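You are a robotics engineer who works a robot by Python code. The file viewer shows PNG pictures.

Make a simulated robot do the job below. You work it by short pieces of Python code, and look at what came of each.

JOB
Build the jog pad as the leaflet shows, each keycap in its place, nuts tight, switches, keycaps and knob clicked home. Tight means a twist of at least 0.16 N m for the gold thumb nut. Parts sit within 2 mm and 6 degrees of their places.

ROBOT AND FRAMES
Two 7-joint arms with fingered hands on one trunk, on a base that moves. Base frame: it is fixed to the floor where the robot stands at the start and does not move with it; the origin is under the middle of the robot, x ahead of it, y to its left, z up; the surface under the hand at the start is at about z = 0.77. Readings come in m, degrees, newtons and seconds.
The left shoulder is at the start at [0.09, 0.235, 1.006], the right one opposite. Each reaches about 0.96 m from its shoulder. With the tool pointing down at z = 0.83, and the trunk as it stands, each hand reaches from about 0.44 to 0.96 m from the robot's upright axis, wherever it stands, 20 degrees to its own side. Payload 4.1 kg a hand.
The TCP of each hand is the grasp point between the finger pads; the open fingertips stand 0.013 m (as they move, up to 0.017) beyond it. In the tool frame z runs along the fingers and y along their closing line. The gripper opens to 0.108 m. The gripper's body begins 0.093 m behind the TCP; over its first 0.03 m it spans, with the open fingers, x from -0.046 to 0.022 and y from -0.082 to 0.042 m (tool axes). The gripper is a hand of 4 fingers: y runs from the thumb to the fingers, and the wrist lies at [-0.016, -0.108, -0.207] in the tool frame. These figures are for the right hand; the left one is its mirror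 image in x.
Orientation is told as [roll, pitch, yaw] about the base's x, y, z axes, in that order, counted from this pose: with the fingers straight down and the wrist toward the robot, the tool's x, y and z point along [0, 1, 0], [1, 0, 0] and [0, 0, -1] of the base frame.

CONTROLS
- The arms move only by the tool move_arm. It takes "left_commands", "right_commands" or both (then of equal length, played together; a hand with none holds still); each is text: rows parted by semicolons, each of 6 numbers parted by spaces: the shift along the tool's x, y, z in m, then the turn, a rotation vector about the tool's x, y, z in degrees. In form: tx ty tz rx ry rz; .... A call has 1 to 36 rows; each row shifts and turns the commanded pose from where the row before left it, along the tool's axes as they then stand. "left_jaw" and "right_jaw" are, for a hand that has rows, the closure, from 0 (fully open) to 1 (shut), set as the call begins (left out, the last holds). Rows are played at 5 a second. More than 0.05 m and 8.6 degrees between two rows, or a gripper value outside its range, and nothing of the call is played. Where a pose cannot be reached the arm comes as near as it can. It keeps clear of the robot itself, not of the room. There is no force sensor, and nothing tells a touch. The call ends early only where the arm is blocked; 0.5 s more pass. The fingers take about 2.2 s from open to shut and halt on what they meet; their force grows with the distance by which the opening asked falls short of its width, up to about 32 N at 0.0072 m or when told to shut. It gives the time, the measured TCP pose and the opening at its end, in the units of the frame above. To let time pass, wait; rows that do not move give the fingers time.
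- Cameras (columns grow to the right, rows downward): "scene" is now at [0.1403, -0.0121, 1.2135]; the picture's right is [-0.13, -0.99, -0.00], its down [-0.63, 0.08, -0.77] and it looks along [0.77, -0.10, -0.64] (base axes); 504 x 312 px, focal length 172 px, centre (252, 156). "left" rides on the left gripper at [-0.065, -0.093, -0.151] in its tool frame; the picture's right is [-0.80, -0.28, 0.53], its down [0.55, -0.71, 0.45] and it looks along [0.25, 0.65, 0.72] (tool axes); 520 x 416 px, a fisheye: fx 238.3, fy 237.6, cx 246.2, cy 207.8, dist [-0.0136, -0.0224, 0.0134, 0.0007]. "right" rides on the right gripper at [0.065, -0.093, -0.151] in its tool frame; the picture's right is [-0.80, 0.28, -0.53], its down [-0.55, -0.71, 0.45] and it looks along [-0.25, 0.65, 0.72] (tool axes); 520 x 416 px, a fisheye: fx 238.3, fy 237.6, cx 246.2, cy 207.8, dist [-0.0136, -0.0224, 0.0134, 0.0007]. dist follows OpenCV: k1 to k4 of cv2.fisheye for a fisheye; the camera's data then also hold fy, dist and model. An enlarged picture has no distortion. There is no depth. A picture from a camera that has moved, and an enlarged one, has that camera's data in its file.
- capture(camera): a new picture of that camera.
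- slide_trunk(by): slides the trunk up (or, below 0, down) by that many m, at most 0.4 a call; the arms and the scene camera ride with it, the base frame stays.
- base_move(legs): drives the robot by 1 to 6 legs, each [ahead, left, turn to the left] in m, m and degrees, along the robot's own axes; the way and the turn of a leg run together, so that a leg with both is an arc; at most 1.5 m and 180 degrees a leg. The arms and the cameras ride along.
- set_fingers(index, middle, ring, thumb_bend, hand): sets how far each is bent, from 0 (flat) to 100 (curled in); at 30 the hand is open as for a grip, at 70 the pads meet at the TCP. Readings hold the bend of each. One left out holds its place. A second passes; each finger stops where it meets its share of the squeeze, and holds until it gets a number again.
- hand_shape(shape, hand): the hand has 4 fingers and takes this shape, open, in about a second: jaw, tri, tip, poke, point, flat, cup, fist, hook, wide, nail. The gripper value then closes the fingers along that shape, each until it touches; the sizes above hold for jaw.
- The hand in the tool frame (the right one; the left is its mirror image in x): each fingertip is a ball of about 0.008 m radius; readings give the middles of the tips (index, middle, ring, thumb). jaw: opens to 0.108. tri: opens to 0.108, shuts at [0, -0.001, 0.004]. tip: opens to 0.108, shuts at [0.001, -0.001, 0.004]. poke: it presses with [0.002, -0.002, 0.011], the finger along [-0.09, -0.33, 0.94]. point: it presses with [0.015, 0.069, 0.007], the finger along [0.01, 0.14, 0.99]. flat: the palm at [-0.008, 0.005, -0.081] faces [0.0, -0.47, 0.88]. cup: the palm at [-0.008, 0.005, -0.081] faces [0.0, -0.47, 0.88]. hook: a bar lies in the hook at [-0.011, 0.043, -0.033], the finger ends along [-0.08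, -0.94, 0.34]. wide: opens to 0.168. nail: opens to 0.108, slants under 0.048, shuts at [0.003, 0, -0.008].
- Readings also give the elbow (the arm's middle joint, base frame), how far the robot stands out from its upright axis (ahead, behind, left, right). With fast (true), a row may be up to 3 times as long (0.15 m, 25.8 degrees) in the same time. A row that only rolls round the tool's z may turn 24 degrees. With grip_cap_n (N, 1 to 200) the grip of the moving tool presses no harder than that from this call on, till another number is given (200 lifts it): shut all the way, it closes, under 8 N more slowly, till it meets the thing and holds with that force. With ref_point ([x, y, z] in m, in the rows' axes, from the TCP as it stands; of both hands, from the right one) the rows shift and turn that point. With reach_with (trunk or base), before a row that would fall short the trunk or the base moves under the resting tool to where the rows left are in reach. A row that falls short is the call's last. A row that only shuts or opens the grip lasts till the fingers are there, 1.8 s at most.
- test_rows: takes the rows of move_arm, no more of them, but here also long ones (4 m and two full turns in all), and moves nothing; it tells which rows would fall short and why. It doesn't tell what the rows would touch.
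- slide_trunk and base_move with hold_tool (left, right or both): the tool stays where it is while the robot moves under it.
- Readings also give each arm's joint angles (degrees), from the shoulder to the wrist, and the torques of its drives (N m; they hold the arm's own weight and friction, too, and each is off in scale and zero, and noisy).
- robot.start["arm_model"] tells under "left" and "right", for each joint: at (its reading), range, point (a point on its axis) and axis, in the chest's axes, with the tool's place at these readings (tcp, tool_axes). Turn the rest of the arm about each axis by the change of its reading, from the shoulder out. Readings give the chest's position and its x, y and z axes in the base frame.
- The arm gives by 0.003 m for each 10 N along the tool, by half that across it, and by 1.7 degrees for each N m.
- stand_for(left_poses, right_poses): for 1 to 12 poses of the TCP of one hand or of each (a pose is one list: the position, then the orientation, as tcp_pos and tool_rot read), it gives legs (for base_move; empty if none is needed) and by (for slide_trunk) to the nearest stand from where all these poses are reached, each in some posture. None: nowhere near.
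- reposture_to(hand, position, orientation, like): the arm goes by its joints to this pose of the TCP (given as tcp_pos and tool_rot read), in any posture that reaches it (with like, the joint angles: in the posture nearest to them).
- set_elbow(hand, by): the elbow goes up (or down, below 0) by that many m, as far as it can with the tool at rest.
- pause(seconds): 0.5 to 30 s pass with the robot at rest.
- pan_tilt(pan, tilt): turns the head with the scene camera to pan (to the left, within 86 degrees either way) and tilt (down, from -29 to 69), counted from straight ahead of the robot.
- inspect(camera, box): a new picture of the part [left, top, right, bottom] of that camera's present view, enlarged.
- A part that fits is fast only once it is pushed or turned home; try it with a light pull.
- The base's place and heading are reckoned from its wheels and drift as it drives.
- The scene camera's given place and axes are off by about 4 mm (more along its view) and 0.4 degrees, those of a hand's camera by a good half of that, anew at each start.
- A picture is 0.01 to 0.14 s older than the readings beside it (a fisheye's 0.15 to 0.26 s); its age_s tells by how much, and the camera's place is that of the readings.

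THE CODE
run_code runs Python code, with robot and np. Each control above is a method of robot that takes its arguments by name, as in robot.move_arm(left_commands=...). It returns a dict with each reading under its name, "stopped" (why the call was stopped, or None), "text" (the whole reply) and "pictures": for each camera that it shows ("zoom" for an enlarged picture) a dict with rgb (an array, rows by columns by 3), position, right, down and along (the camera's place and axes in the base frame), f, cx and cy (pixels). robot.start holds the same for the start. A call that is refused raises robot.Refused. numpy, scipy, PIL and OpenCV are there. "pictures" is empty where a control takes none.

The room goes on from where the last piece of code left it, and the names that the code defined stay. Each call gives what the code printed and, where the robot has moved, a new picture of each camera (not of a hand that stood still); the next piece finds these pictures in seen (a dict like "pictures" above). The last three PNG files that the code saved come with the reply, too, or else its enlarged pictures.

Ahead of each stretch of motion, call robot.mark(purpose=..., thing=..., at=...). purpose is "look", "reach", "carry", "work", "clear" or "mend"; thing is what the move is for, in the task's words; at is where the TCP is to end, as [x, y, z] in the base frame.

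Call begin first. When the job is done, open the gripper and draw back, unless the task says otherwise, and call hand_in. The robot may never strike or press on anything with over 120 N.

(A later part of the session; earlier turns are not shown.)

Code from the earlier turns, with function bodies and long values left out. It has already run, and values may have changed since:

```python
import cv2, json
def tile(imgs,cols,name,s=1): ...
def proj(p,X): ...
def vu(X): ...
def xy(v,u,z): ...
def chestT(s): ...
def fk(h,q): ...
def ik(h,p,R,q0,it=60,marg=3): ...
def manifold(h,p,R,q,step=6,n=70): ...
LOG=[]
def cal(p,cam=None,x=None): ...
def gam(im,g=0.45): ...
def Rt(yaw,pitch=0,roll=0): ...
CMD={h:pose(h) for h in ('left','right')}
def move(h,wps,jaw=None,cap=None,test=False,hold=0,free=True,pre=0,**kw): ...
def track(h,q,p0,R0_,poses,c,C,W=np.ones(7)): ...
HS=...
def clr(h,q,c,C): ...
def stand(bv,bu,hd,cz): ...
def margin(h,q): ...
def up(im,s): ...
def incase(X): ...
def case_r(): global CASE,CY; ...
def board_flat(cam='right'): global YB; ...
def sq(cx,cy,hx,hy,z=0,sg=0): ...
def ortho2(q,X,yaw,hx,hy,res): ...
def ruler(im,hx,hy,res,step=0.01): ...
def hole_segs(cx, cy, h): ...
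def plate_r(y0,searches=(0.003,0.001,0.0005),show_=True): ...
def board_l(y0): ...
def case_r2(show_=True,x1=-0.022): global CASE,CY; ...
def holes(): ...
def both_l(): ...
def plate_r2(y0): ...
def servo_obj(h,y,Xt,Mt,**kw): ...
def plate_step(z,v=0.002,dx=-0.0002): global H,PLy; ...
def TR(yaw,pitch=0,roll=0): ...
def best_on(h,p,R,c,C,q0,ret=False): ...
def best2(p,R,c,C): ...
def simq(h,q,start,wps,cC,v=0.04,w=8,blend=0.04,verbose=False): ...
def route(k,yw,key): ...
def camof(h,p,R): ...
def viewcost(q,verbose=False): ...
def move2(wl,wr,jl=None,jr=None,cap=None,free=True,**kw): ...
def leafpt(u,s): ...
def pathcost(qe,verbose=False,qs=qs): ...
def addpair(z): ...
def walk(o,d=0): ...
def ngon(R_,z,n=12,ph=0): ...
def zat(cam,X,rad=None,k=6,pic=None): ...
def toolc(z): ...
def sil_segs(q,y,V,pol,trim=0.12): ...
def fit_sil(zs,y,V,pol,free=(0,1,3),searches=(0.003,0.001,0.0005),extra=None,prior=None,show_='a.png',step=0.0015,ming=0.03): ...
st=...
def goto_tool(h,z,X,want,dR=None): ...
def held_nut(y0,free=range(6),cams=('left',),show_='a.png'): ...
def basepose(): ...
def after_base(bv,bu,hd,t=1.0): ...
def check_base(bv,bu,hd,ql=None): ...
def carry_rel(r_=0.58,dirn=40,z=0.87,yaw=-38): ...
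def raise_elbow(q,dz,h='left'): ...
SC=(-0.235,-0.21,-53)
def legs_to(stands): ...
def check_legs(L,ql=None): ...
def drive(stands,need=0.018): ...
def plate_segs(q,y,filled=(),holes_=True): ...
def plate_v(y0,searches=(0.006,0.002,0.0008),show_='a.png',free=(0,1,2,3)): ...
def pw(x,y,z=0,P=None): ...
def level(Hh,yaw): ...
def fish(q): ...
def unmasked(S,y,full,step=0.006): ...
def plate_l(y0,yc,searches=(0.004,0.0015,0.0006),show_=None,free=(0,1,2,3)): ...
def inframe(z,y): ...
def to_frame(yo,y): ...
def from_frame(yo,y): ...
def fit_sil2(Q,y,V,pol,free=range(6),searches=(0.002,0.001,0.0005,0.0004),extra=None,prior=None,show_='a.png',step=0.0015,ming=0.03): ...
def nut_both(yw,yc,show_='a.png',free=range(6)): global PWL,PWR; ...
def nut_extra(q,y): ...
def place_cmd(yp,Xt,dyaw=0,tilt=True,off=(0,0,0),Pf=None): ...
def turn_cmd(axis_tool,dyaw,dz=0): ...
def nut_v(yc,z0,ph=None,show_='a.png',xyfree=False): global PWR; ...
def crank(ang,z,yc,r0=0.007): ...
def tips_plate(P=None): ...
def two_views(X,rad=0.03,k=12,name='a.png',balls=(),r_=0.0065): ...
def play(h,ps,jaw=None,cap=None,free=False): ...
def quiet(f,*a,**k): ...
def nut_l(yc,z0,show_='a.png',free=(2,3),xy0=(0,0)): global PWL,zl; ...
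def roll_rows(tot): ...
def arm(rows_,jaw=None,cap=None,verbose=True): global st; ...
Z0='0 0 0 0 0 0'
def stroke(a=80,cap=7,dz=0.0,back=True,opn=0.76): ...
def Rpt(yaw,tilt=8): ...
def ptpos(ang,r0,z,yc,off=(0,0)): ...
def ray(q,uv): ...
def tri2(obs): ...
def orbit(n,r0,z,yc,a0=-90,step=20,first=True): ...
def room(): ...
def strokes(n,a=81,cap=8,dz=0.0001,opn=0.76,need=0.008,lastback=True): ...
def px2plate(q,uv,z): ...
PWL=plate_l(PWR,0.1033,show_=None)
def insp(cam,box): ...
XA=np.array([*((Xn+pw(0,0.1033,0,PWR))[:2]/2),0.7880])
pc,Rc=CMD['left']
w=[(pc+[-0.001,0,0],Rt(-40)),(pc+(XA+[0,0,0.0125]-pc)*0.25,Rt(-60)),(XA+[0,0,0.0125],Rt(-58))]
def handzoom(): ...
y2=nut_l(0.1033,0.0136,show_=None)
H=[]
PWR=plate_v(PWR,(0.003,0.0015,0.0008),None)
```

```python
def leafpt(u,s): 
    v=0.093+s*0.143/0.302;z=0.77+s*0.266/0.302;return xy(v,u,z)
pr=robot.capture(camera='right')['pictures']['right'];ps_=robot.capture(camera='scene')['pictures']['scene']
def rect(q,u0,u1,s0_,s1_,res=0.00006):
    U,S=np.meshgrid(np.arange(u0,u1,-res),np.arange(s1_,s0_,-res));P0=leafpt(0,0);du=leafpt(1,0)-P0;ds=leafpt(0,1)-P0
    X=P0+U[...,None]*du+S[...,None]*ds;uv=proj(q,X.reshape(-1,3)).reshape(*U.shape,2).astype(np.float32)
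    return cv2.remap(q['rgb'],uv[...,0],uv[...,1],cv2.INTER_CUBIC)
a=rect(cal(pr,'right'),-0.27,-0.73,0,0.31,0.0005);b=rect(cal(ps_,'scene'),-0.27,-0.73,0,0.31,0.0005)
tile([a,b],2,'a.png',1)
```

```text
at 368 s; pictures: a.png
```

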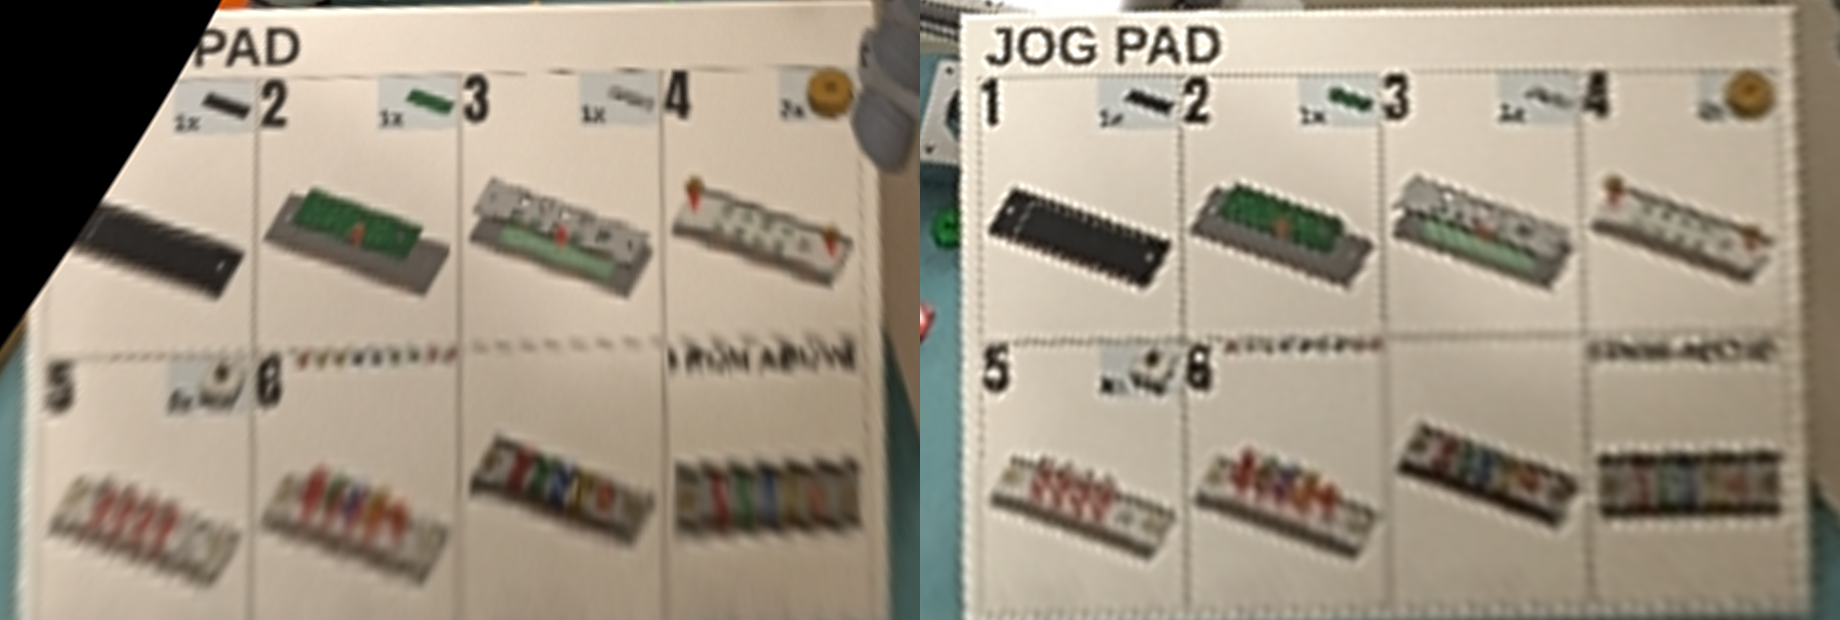

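```python
def leafzoom(cam,uc,sc,hu=0.052,hs=0.035,res=0.00006,n=3):
    X=leafpt(uc,sc);ims=[]
    for i in range(n):
        z=zat(cam,X,hu*1.05);ims.append(rect(cal(z,cam),uc+hu,uc-hu,sc-hs,sc+hs,res).astype(np.float32))
    return np.mean(ims,0).astype(np.uint8)
a=leafzoom('right',-0.551,0.066);b=leafzoom('scene',-0.553,0.067)
tile([gam(a,0.8),gam(b,0.8)],1,'a.png',0.85)
```

```text
at 368 s; pictures: a.png
```

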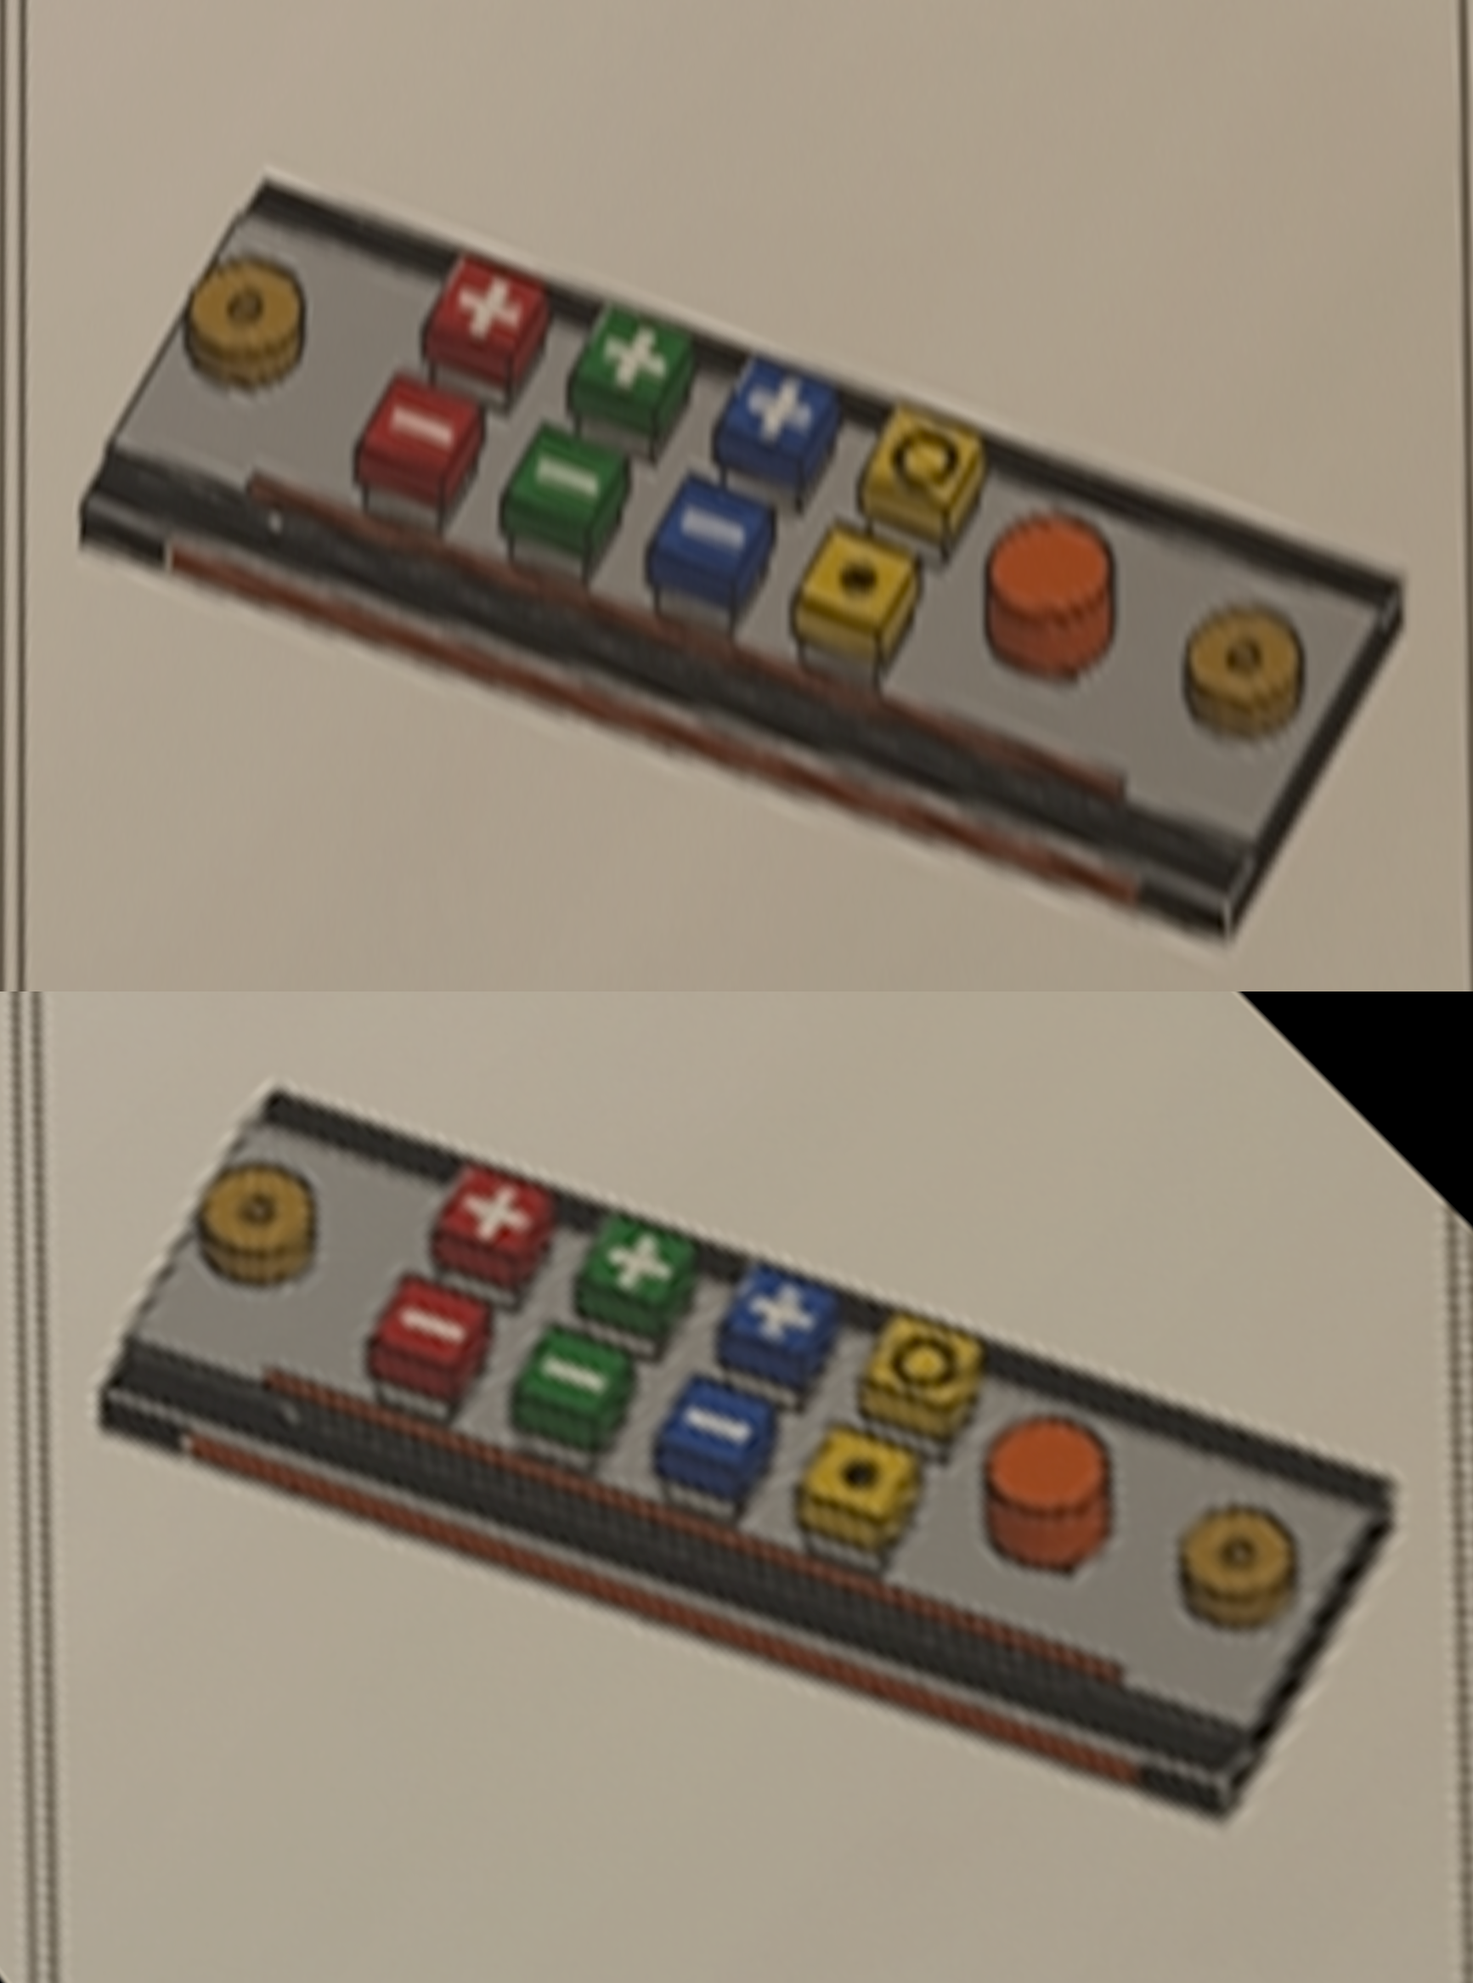

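```python
a=leafzoom('right',-0.551,0.066,n=6);b=leafzoom('scene',-0.553,0.067,n=6)
LA,LB=a,b
def crop(im,c,h=170,s=2.6,g=0.8):
    x,y=[int(t/0.85) for t in c];x0=max(0,x-h);y0=max(0,y-h)
    im=im[y0:y0+2*h,x0:x0+2*h].astype(np.float32);lo,hi=np.percentile(im,0.5),np.percentile(im,99.5)
    im=np.clip((im-lo)/(hi-lo),0,1)**g*255
    im=cv2.resize(im.astype(np.uint8),None,fx=s,fy=s,interpolation=cv2.INTER_CUBIC)
    for t in range((x0//50+1)*50,x0+2*h,50): cv2.putText(im,str(t),(int((t-x0)*s)-14,14),0,0.5,(0,0,255),1);cv2.line(im,(int((t-x0)*s),16),(int((t-x0)*s),28),(0,0,255),1)
    for t in range((y0//50+1)*50,y0+2*h,50): cv2.putText(im,str(t),(14,int((t-y0)*s)+5),0,0.5,(0,0,255),1);cv2.line(im,(0,int((t-y0)*s)),(12,int((t-y0)*s)),(0,0,255),1)
    return im
tile([crop(a,(215,340)),crop(a,(1270,720)),crop(b,(225,1240-991)),crop(b,(1265,1610-991))],2,'a.png',1)
```

```text
at 368 s; pictures: a.png
```

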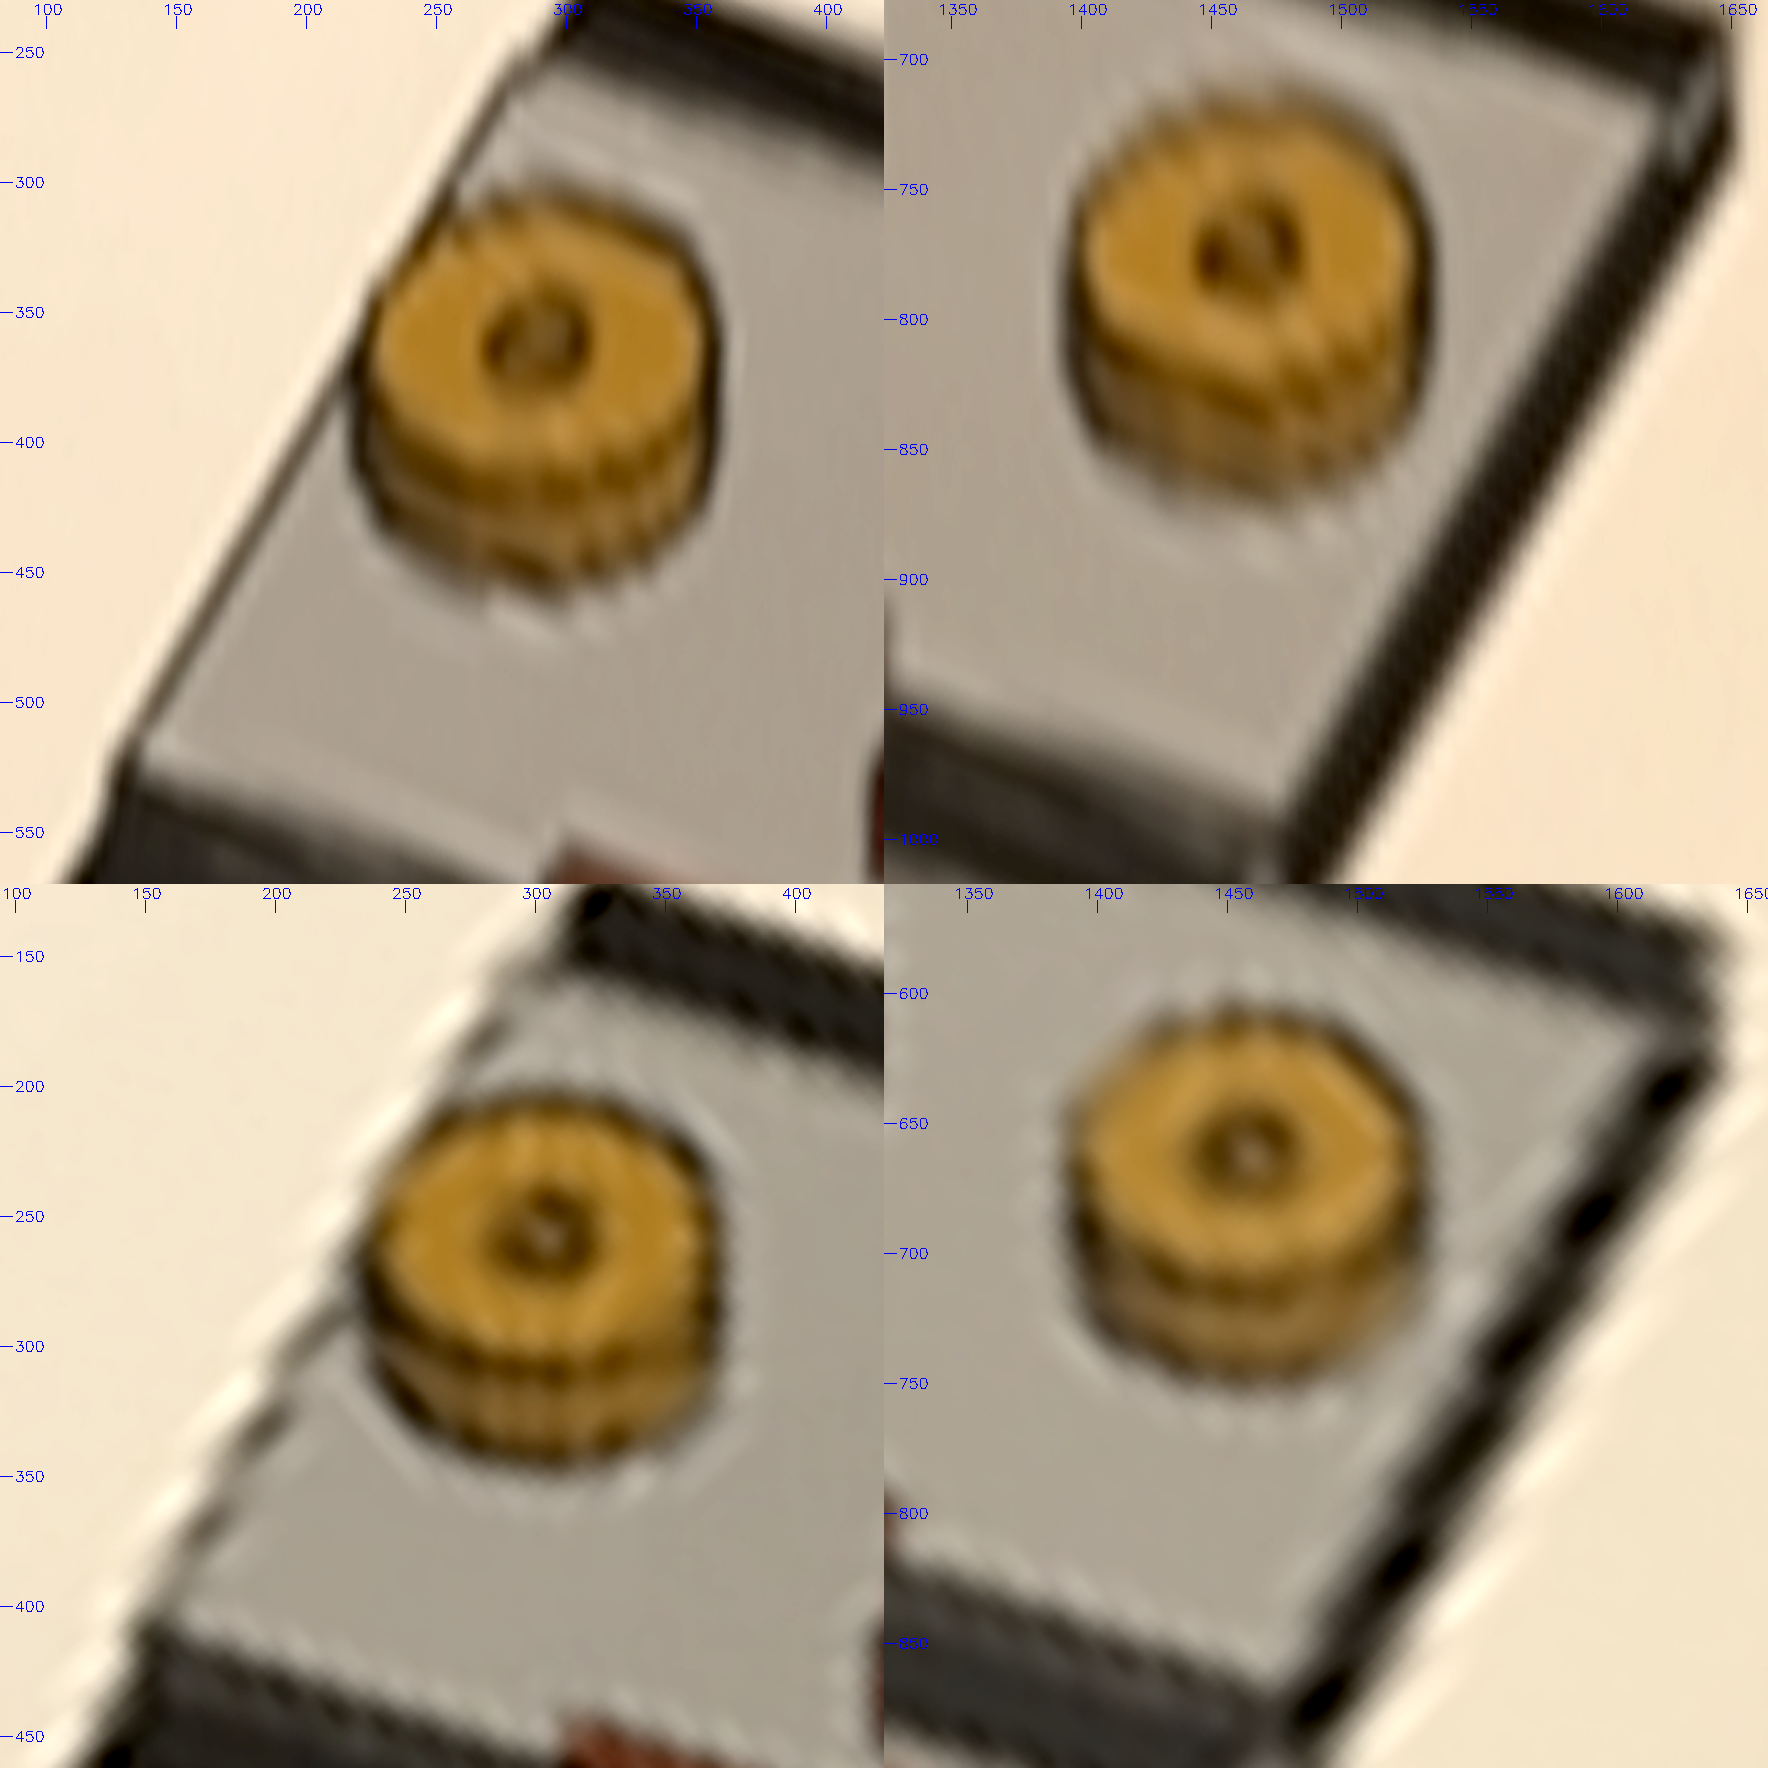

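```python
def wrench6(s0_list,s1_,h='left'):
    q=np.array(s1_[h+'_joint angles']);pp,RR,P,A=fk(h,q)
    J=np.vstack([RR.T@np.cross(A,pp-P).T,RR.T@A.T])
    dt=np.array(s1_[h+'_joint torques'])-np.mean([s[h+'_joint torques'] for s in s0_list],0)
    sg=np.array([.8,.8,.5,.5,.12,.12,.06]);pri=np.array([30,30,30,0.1,0.1,2.])
    Am=np.vstack([J.T/sg[:,None],np.diag(1/pri)]);x=np.linalg.lstsq(Am,np.r_[dt/sg,np.zeros(6)],rcond=None)[0];C=np.linalg.inv(Am.T@Am)
    return np.round(x,2),np.round(np.sqrt(np.diag(C)),2)
Ls={L['clock']:L for L in LOG if 'clock' in L}
print(wrench6([Ls[360.4]],Ls[367.9]));print(wrench6([Ls[360.4],Ls[361.9]],Ls[367.9]));print(wrench6([Ls[360.4]],Ls[361.9]))
ref=[Ls[215.7],Ls[240.3]]
for t in (214.2,219.1,223.9,229.0,233.6,238.7): print(t,wrench6(ref,Ls[t])[0])
ts=[L['clock'] for L in LOG if 264<L.get('clock',0)<345 and L['left_tool_rot'][2]<-90]
for t in ts: print(t,wrench6(ref,Ls[t])[0])
r=robot.capture(camera='left');print(r.get('left_joint torques'))
r=robot.capture(camera='left');print(r.get('left_joint torques'),r.keys())
```

```text
(array([-1.91,  2.82, -0.04,  0.03, -0.04,  0.18]), array([0.61, 1.41, 1.36, 0.1 , 0.1 , 0.09]))
(array([-1.87,  3.32, -0.17,  0.02, -0.04,  0.13]), array([0.61, 1.41, 1.36, 0.1 , 0.1 , 0.09]))
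(array([-0.12, -0.98,  0.26,  0.03, -0.  ,  0.11]), array([0.61, 1.38, 1.34, 0.1 , 0.1 , 0.09]))
214.2 [ 1.35  3.81  1.76  0.02 -0.01  0.04]
219.1 [ 0.09  0.74  0.71  0.03 -0.03 -0.  ]
223.9 [ 1.46  0.97 -1.04  0.02 -0.02  0.07]
229.0 [ 1.18  3.13 -0.26  0.02 -0.02  0.09]
233.6 [ 1.69  0.85 -1.18  0.01 -0.01  0.07]
238.7 [ 0.2  -2.48 -3.14 -0.01  0.    0.08]
266.0 [ 2.59 -0.56  0.48  0.02 -0.03  0.15]
269.8 [-2.17  0.71 -0.62  0.01 -0.01  0.05]
273.5 [ 0.99  0.34  0.56  0.01 -0.02  0.08]
277.5 [ 0.74 -0.25 -2.06  0.01 -0.01  0.18]
281.3 [ 0.91 -0.11 -1.62  0.01 -0.01  0.11]
284.9 [ 1.02  0.46 -1.68  0.   -0.    0.19]
289.5 [ 1.39 -1.06 -2.87 -0.01  0.01  0.15]
293.7 [ 1.68 -0.06 -1.26 -0.03  0.01  0.15]
298.3 [ 0.47 -1.94 -3.01 -0.02  0.03  0.21]
302.6 [ 0.66 -0.94 -2.75  0.02  0.06 -0.09]
307.3 [-1.73  0.19 -2.82 -0.03  0.02  0.27]
311.6 [-3.5  -0.62 -4.74  0.01  0.04  0.12]
316.0 [ 0.92  0.22 -2.83 -0.01  0.04  0.11]
320.7 [-4.51 -1.98 -3.42 -0.    0.04  0.06]
325.6 [-2.93 -1.78 -6.6  -0.02  0.04  0.15]
330.0 [-4.36 -1.63 -4.22 -0.01  0.03  0.24]
334.4 [-4.39 -5.37 -4.93 -0.    0.04  0.23]
339.4 [-4.34 -4.3  -4.4  -0.05  0.02  0.27]
344.5 [-4.69 -7.07 -6.49 -0.01  0.04  0.29]
None
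None dict_keys(['stopped', 'text', 'taken', 'pictures'])
at 368 s; pictures: none, as the robot has not moved
```

```python
H=[]
arm(Z0+'; 0 0 0 0 0 5; 0 0 0 0 0 8; 0 0 0 0 0 7',1.0,32);H.append(handzoom());print(st['left_fingertips'],st['left_joint torques'])
sA=st
PWR=plate_v(PWR,(0.003,0.0015,0.0008),None)
arm(Z0,0.72,8);print(st['left_joint torques'])
print(wrench6([st],sA))
import time;time.sleep(0.4)
H.append(handzoom())
tile([up(gam(x['rgb'],0.6),2) for x in H],2,'a.png',0.62)
y2=nut_l(0.1033,0.0136,show_='b.png')
```

```text
t 369.2 None [0.9239, -0.4544, 0.7992] [0.1, -0.2, -77.5] w 0.012 [65.0, 67.0, 100.0, 66.0] tq [-0.89, 1.89, 0.1] q [ 28  66 -49 112  49 -45  24]
[[-0.0076, 0.015, 0.005], [0.0098, 0.0127, 0.0029], [0.0272, -0.0049, -0.0712], [-0.0004, -0.0128, 0.0026]] [18.17, 11.06, 9.16, 5.87, -0.89, 1.89, 0.1]
efit [ 0.947  -0.5567  0.7891 13.0041  0.      0.    ] n 357 inl 337 med 0.096
t 370.7 None [0.9235, -0.4544, 0.8008] [0.1, -0.4, -77.7] w 0.0308 [58.0, 59.0, 95.0, 59.0] tq [-0.99, 0.85, 0.17] q [ 28  66 -49 112  49 -45  24]
[16.8, 12.8, 8.33, 4.33, -0.99, 0.85, 0.17]
(array([-2.26,  3.31, -0.79, -0.01, -0.03,  0.27]), array([0.7 , 1.34, 1.44, 0.1 , 0.1 , 0.1 ]))
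nut_l gap 3.19 phase 15.5 xy [0. 0.] n 74 inl 57 med 0.081 | others [(np.float64(3.21), np.float64(12.0), 'n 74 inl 56 med 0.102'), (np.float64(3.21), np.float64(11.7), 'n 74 inl 56 med 0.103'), (np.float64(3.19), np.float64(16.9), 'n 74 inl 56 med 0.125')]
   nut top in tool [-0.      0.0003  0.0001] PWL [ 0.9464 -0.5552  0.7877 13.1722]
at 371 s; pictures: scene, left, a.png, b.png
```

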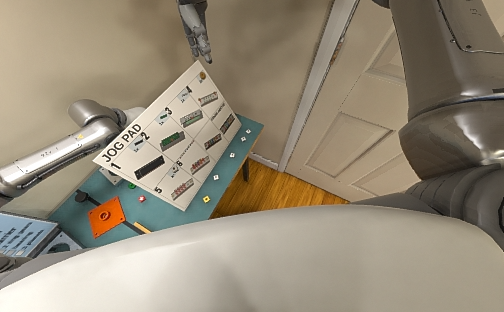

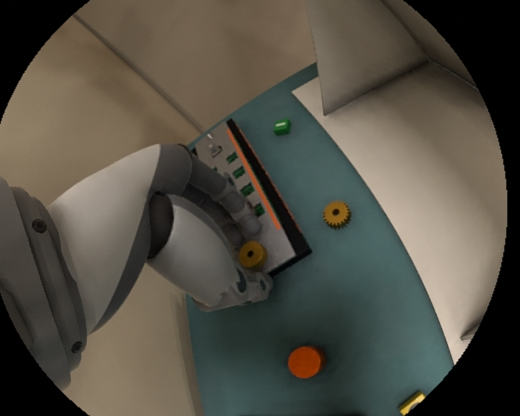

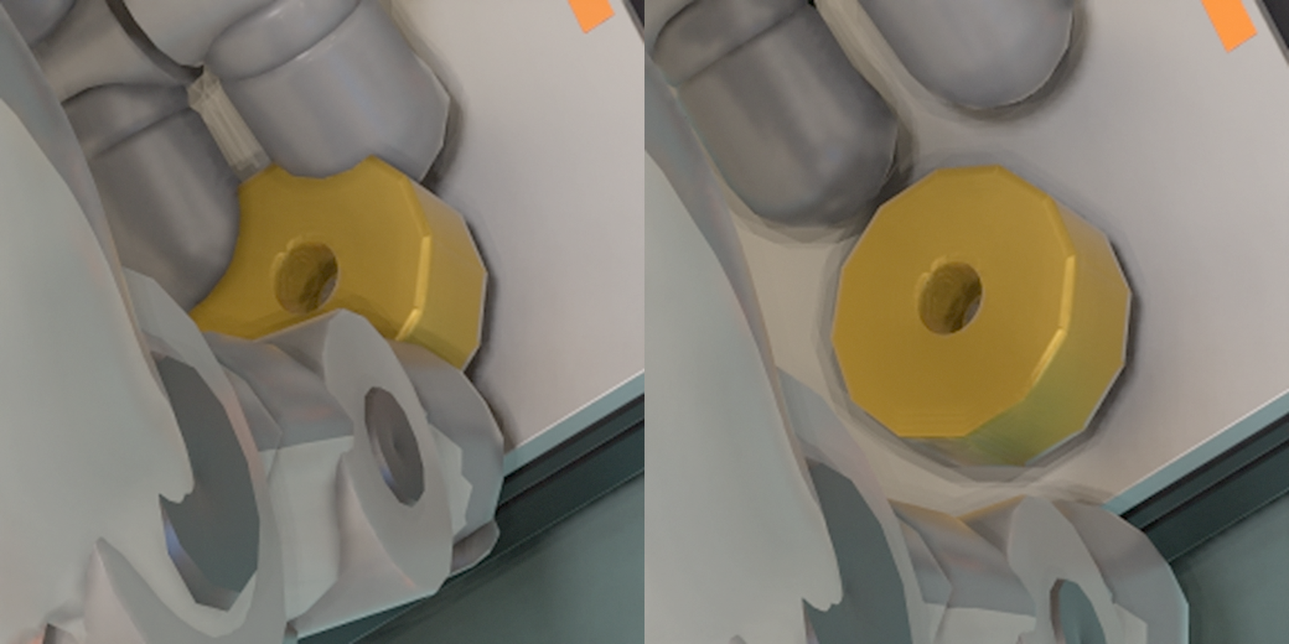

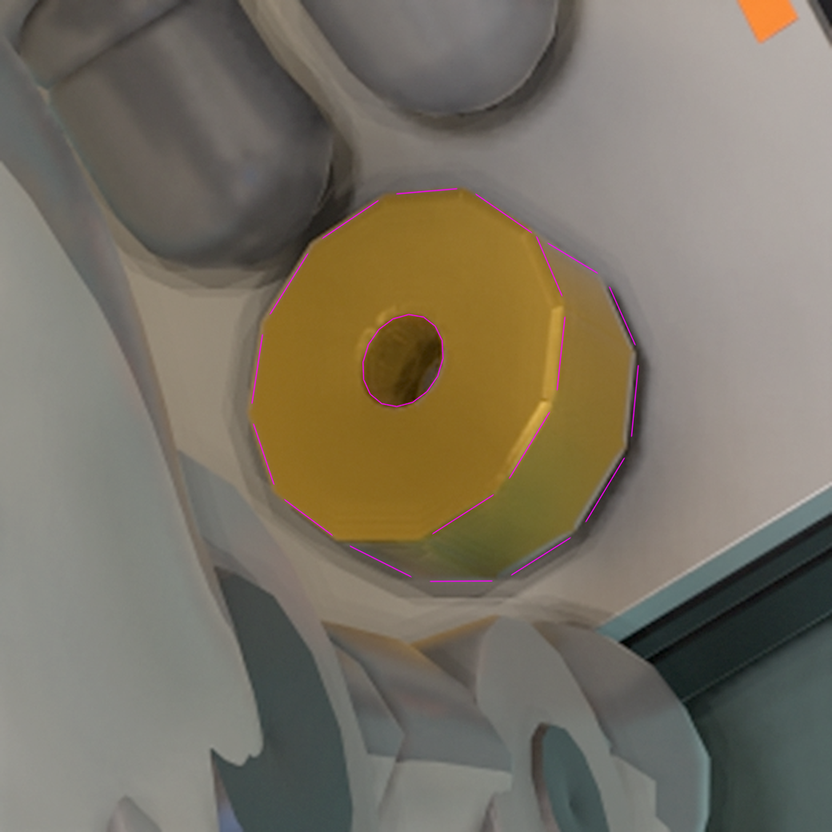

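```python
PW=np.array([0.9468,-0.556,0.788,13.0,0,0]);CY=13.0
XB=pw(0,-0.1027,0.0135);print(vu(XB))
c_,C_=chestT(st);c_=c_+[0.0025,0.0007,-0.0036];qn=np.array(st['left_joint angles'])
def yawrange(h,q,X,y0,c,C,need=0.012,step=4):
    out=[]
    for sg in (1,-1):
        qq=q.copy();y=y0;why=''
        while abs(y-y0)<250:
            (q2,e),=track(h,qq,None,None,[(X,Rt(y+sg*step))],c,C);cl=clr(h,q2,c,C)
            if e>1e-3 or margin(h,q2)<3: why='lim';break
            if min(cl)[0]<need: why=str(cl.index(min(cl)))+min(cl)[1];break
            qq=q2;y+=sg*step
        out.append((y,why))
    return out
q1,ok=ik('left',C_.T@(XB-c_),C_.T@Rt(-80),qn);print(ok,q1)
F=manifold('left',C_.T@(XB-c_),C_.T@Rt(-80),q1,6,25)
for f in F:
    el=C_@fk('left',f)[2][3]+c_
    print(np.round(f).astype(int),np.round(vu(el),2),min(clr('left',f,c_,C_)),yawrange('left',f,XB,-80,c_,C_))
```

```text
[ 0.413  -0.7018  0.8015]
True [ 52.8802  41.1066 -56.1866  75.5862  60.9998 -47.8416   9.0249]
[ 55  -9  43  63  -4 -80 -49] [ 0.13 -0.43  0.98] (-0.047, 'leaf') [(-80, '0leaf'), (-80, '0leaf')]
[ 53  -8  38  64  -1 -80 -47] [ 0.13 -0.42  0.98] (-0.045, 'leaf') [(-80, '0leaf'), (-80, '0leaf')]
[ 52  -6  34  64   2 -80 -44] [ 0.14 -0.41  0.97] (-0.039, 'leaf') [(-80, '0leaf'), (-80, '0leaf')]
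[ 50  -5  30  65   5 -80 -42] [ 0.14 -0.41  0.96] (-0.033, 'leaf') [(-80, '0leaf'), (-80, '0leaf')]
[ 49  -3  26  65   8 -80 -40] [ 0.15 -0.4   0.96] (-0.041, 'leaf') [(-80, '0leaf'), (-80, '0leaf')]
[ 47  -2  22  66  10 -80 -37] [ 0.16 -0.39  0.95] (-0.049, 'leaf') [(-80, '0leaf'), (-80, '0leaf')]
[ 46   0  18  67  13 -79 -35] [ 0.16 -0.38  0.95] (-0.053, 'leaf') [(-80, '0leaf'), (-80, '0leaf')]
[ 45   2  14  67  16 -79 -32] [ 0.17 -0.37  0.94] (-0.045, 'leaf') [(-80, '0leaf'), (-80, '0leaf')]
[ 44   4  10  68  19 -78 -30] [ 0.18 -0.36  0.94] (-0.054, 'leaf') [(-80, '0leaf'), (-80, '0leaf')]
[ 44   6   6  68  22 -78 -27] [ 0.19 -0.35  0.94] (-0.051, 'leaf') [(-80, '0leaf'), (-80, '0leaf')]
[ 43   9   2  69  25 -77 -24] [ 0.2  -0.34  0.94] (-0.049, 'leaf') [(-80, '0leaf'), (-80, '0leaf')]
[ 42  11  -1  69  28 -76 -22] [ 0.21 -0.33  0.94] (-0.049, 'leaf') [(-80, '0leaf'), (-80, '0leaf')]
[ 42  13  -5  70  31 -74 -19] [ 0.22 -0.32  0.94] (-0.047, 'leaf') [(-80, '0leaf'), (-80, '0leaf')]
[ 42  16  -9  71  34 -73 -17] [ 0.23 -0.32  0.94] (-0.054, 'leaf') [(-80, '0leaf'), (-80, '0leaf')]
[ 42  18 -13  71  36 -71 -15] [ 0.24 -0.31  0.95] (-0.049, 'leaf') [(-80, '0leaf'), (-80, '0leaf')]
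[ 42  20 -16  72  39 -70 -12] [ 0.25 -0.3   0.95] (-0.04, 'leaf') [(-80, '0leaf'), (-80, '0leaf')]
[ 42  23 -20  72  42 -68 -10] [ 0.26 -0.29  0.96] (-0.032, 'leaf') [(-80, '0leaf'), (-80, '0leaf')]
[ 43  25 -24  73  44 -66  -7] [ 0.27 -0.29  0.96] (-0.024, 'leaf') [(-80, '0leaf'), (-80, '0leaf')]
[ 44  28 -28  73  46 -64  -5] [ 0.28 -0.28  0.97] (-0.017, 'leaf') [(-80, '0leaf'), (-80, '0leaf')]
[ 45  30 -32  73  49 -62  -3] [ 0.29 -0.28  0.98] (-0.011, 'leaf') [(-80, '0leaf'), (-80, '0leaf')]
[ 46  32 -36  74  51 -60  -1] [ 0.3  -0.27  0.99] (-0.006, 'leaf') [(-80, '0leaf'), (-80, '0leaf')]
[ 47  34 -40  74  53 -57   1] [ 0.31 -0.27  1.  ] (-0.001, 'leaf') [(-80, '0leaf'), (-80, '0leaf')]
[ 48  36 -44  75  55 -55   3] [ 0.32 -0.26  1.01] (0.005, 'leaf') [(-80, '0leaf'), (-80, '0leaf')]
[ 50  38 -48  75  57 -53   5] [ 0.33 -0.26  1.02] (0.012, 'leaf') [(-80, '0leaf'), (-92, '0leaf')]
[ 51  40 -52  75  59 -50   7] [ 0.34 -0.26  1.03] (0.019, 'leaf') [(-68, '0leaf'), (-96, '1back')]
[ 53  41 -56  76  61 -48   9] [ 0.34 -0.26  1.05] (0.027, 'leaf') [(-60, '0leaf'), (-96, '1back')]
[ 55  42 -60  76  63 -45  11] [ 0.35 -0.26  1.06] (0.034, 'leaf') [(-52, '0leaf'), (-96, '1back')]
[ 57  44 -65  76  64 -43  13] [ 0.35 -0.26  1.07] (0.041, 'back') [(-48, '0leaf'), (-96, '1back')]
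[ 59  45 -69  76  66 -40  14] [ 0.36 -0.26  1.08] (0.041, 'back') [(-40, '0leaf'), (-96, '1back')]
[ 61  46 -73  76  68 -38  16] [ 0.36 -0.27  1.1 ] (0.041, 'back') [(-36, '2back'), (-96, '1back')]
[ 63  46 -78  77  69 -35  18] [ 0.36 -0.27  1.11] (0.041, 'back') [(-36, '2back'), (-96, '1back')]
[ 66  47 -82  77  70 -33  19] [ 0.36 -0.27  1.12] (0.041, 'back') [(-36, '2back'), (-96, '1back')]
[ 68  47 -87  77  72 -30  21] [ 0.37 -0.28  1.13] (0.041, 'back') [(-36, '2back'), (-96, '1back')]
[ 70  47 -91  77  73 -28  22] [ 0.37 -0.28  1.14] (0.041, 'back') [(-36, '2back'), (-96, '1back')]
[ 72  47 -95  77  74 -25  24] [ 0.37 -0.29  1.15] (0.041, 'back') [(-36, '2back'), (-96, '1back')]
[  75   47 -100   77   75  -22   26] [ 0.36 -0.29  1.17] (0.041, 'back') [(-36, '2back'), (-96, '1back')]
[  77   47 -104   77   76  -20   28] [ 0.36 -0.3   1.18] (0.041, 'back') [(-36, '2back'), (-96, '1back')]
[  79   46 -109   77   77  -17   29] [ 0.36 -0.31  1.19] (0.04, 'back') [(-36, '2back'), (-96, '1back')]
[  81   46 -113   77   78  -14   31] [ 0.36 -0.31  1.2 ] (0.039, 'back') [(-36, '2back'), (-96, '1back')]
[  84   45 -117   77   79  -11   34] [ 0.35 -0.32  1.21] (0.039, 'back') [(-36, '2back'), (-96, '1back')]
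[  85   44 -121   77   79   -9   36] [ 0.35 -0.33  1.21] (0.038, 'back') [(-36, '2back'), (-96, '1back')]
[  87   43 -125   77   78   -6   39] [ 0.35 -0.33  1.22] (0.037, 'back') [(-36, '2back'), (-96, '1back')]
[  88   42 -128   77   76   -4   43] [ 0.34 -0.34  1.23] (0.036, 'back') [(-36, '2back'), (-80, 'lim')]
[  89   42 -130   77   73   -2   47] [ 0.34 -0.34  1.23] (0.035, 'back') [(-36, '2back'), (-80, 'lim')]
[  89   42 -132   76   69   -1   52] [ 0.34 -0.34  1.23] (0.035, 'back') [(-36, '2back'), (-84, 'lim')]
[  89   42 -133   76   65    0   56] [ 0.34 -0.34  1.23] (0.035, 'back') [(-36, '2back'), (-84, 'lim')]
[  89   42 -133   76   61    1   60] [ 0.34 -0.34  1.23] (0.035, 'back') [(-36, '2back'), (-84, 'lim')]
[  89   42 -134   75   57    1   65] [ 0.34 -0.34  1.23] (0.036, 'back') [(-36, '2back'), (-84, 'lim')]
[  89   42 -134   75   53    2   69] [ 0.34 -0.34  1.23] (0.036, 'back') [(-36, '2back'), (-88, 'lim')]
[  89   42 -135   74   49    3   73] [ 0.34 -0.34  1.23] (0.037, 'back') [(-36, '2back'), (-88, 'lim')]
[  89   42 -135   73   44    3   77] [ 0.34 -0.34  1.23] (0.038, 'back') [(-36, '2back'), (-92, 'lim')]
at 371 s; pictures: none, as the robot has not moved
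```

```python
HS0=HS.copy();HS=HS.copy();HS[2]=[-0.012,0.048,-0.035,0.014];HS[3]=[-0.03,0.04,-0.055,0.014]
def scan(X,bv,bu,hd,cz,y0=-75,h='left',q0=None):
    c,C=stand(bv,bu,hd,cz);p=C.T@(X-c);R=C.T@Rt(y0);q1,ok=ik(h,p,R,qn if q0 is None else q0)
    if not ok: print((bv,bu,hd,cz),'no ik');return
    F=manifold(h,p,R,q1,10,14);o=[]
    for f in F[::2]:
        if min(clr(h,f,c,C))[0]<0.012: continue
        (a,wa),(b,wb)=yawrange(h,f,X,y0,c,C,step=5);o.append('q3=%d ez=%.2f [%d %s,%d %s]'%(f[2],(C@fk(h,f)[2][3]+c)[2],a,wa,b,wb))
    print((bv,bu,hd,cz),' | '.join(o))
print(SC,vu(np.array([*st['robot x, y, heading'][:2],0])))
for cz in (1.2,1.3,1.4):
    for s_ in [(-0.235,-0.21,-53),(-0.235,-0.33,-53),(-0.235,-0.33,-65)]:
        scan(XB,*s_,cz)
```

```text
(-0.235, -0.21, -53) [-0.2329 -0.2112  0.    ]
(-0.235, -0.21, -53, 1.2) q3=-55 ez=1.04 [-70 0leaf,-95 1back] | q3=-69 ez=1.08 [-45 0leaf,-95 1back] | q3=-84 ez=1.12 [-20 0leaf,-95 1back] | q3=-98 ez=1.16 [-10 0g2,-95 1back] | q3=-112 ez=1.19 [-5 0g2,-95 1back] | q3=-124 ez=1.21 [-5 0leaf,-80 lim] | q3=-130 ez=1.22 [-5 0leaf,-85 lim] | q3=-133 ez=1.22 [-10 0leaf,-95 lim]
(-0.235, -0.33, -53, 1.2) q3=-51 ez=1.05 [-75 0leaf,-95 1back] | q3=-65 ez=1.09 [-50 0leaf,-95 1back] | q3=-79 ez=1.13 [-20 0leaf,-95 1back] | q3=-93 ez=1.17 [-5 0g2,-95 1back] | q3=-105 ez=1.19 [0 0leaf,-90 1back] | q3=-114 ez=1.21 [0 0leaf,-90 1back] | q3=-121 ez=1.22 [5 0leaf,-95 1back] | q3=-125 ez=1.23 [5 0leaf,-95 0back]
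(-0.235, -0.33, -65, 1.2) q3=-44 ez=1.08 [-60 0leaf,-95 1back] | q3=-58 ez=1.12 [-35 0leaf,-95 1back] | q3=-72 ez=1.16 [-10 0g2,-95 1back] | q3=-85 ez=1.18 [0 0leaf,-95 lim] | q3=-97 ez=1.20 [0 0leaf,-90 1back] | q3=-107 ez=1.22 [5 0leaf,-90 1back] | q3=-115 ez=1.23 [5 0leaf,-95 1back] | q3=-120 ez=1.24 [10 0leaf,-90 0back]
(-0.235, -0.21, -53, 1.3) q3=-72 ez=1.14 [-55 0leaf,-95 1back] | q3=-87 ez=1.17 [-35 0leaf,-90 1back] | q3=-102 ez=1.20 [-20 0leaf,-90 1back] | q3=-115 ez=1.22 [-15 0leaf,-80 lim] | q3=-123 ez=1.23 [-15 0leaf,-80 lim] | q3=-127 ez=1.23 [-15 0leaf,-85 lim] | q3=-128 ez=1.22 [-15 0leaf,-95 0back]
(-0.235, -0.33, -53, 1.3) q3=-54 ez=1.10 [-65 0leaf,-95 1back] | q3=-68 ez=1.14 [-50 0leaf,-95 1back] | q3=-81 ez=1.17 [-25 0leaf,-95 1back] | q3=-93 ez=1.20 [-10 0g2,-90 1back] | q3=-102 ez=1.21 [-5 0g2,-90 1back] | q3=-109 ez=1.22 [0 0leaf,-90 1back] | q3=-113 ez=1.23 [0 0leaf,-95 0back] | q3=-115 ez=1.23 [5 0leaf,-90 0back]
(-0.235, -0.33, -65, 1.3) q3=-34 ez=1.09 [-70 0leaf,-95 1back] | q3=-47 ez=1.12 [-50 0leaf,-95 1back] | q3=-60 ez=1.16 [-30 0leaf,-95 1back] | q3=-72 ez=1.19 [-10 0g2,-90 1back] | q3=-83 ez=1.21 [-5 0g2,-90 1back] | q3=-92 ez=1.22 [0 0leaf,-90 1back] | q3=-98 ez=1.23 [5 0leaf,-95 1back] | q3=-102 ez=1.24 [5 0leaf,-90 0back] | q3=-104 ez=1.24 [10 0leaf,-85 0back]
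(-0.235, -0.21, -53, 1.4) no ik
(-0.235, -0.33, -53, 1.4) q3=-45 ez=1.13 [-70 0leaf,-90 1back] | q3=-59 ez=1.16 [-60 0leaf,-90 1back] | q3=-72 ez=1.19 [-50 0leaf,-90 1back] | q3=-85 ez=1.21 [-40 0leaf,-90 1back] | q3=-94 ez=1.22 [-30 0leaf,-90 1back] | q3=-100 ez=1.23 [-25 0leaf,-90 1back] | q3=-103 ez=1.23 [-15 0leaf,-90 1back] | q3=-103 ez=1.23 [-10 0leaf,-95 1back] | q3=-101 ez=1.23 [-5 0leaf,-95 0back]
(-0.235, -0.33, -65, 1.4) q3=-39 ez=1.14 [-65 0leaf,-95 1back] | q3=-52 ez=1.17 [-55 0leaf,-95 1back] | q3=-64 ez=1.20 [-45 0leaf,-90 1back] | q3=-73 ez=1.21 [-30 0leaf,-90 1back] | q3=-81 ez=1.23 [-20 0leaf,-90 1back] | q3=-85 ez=1.23 [-10 0leaf,-90 1back] | q3=-88 ez=1.23 [-5 0leaf,-95 1back] | q3=-88 ez=1.23 [0 0leaf,-90 0back] | q3=-85 ez=1.23 [5 0leaf,-85 0back]
at 371 s; pictures: none, as the robot has not moved
```

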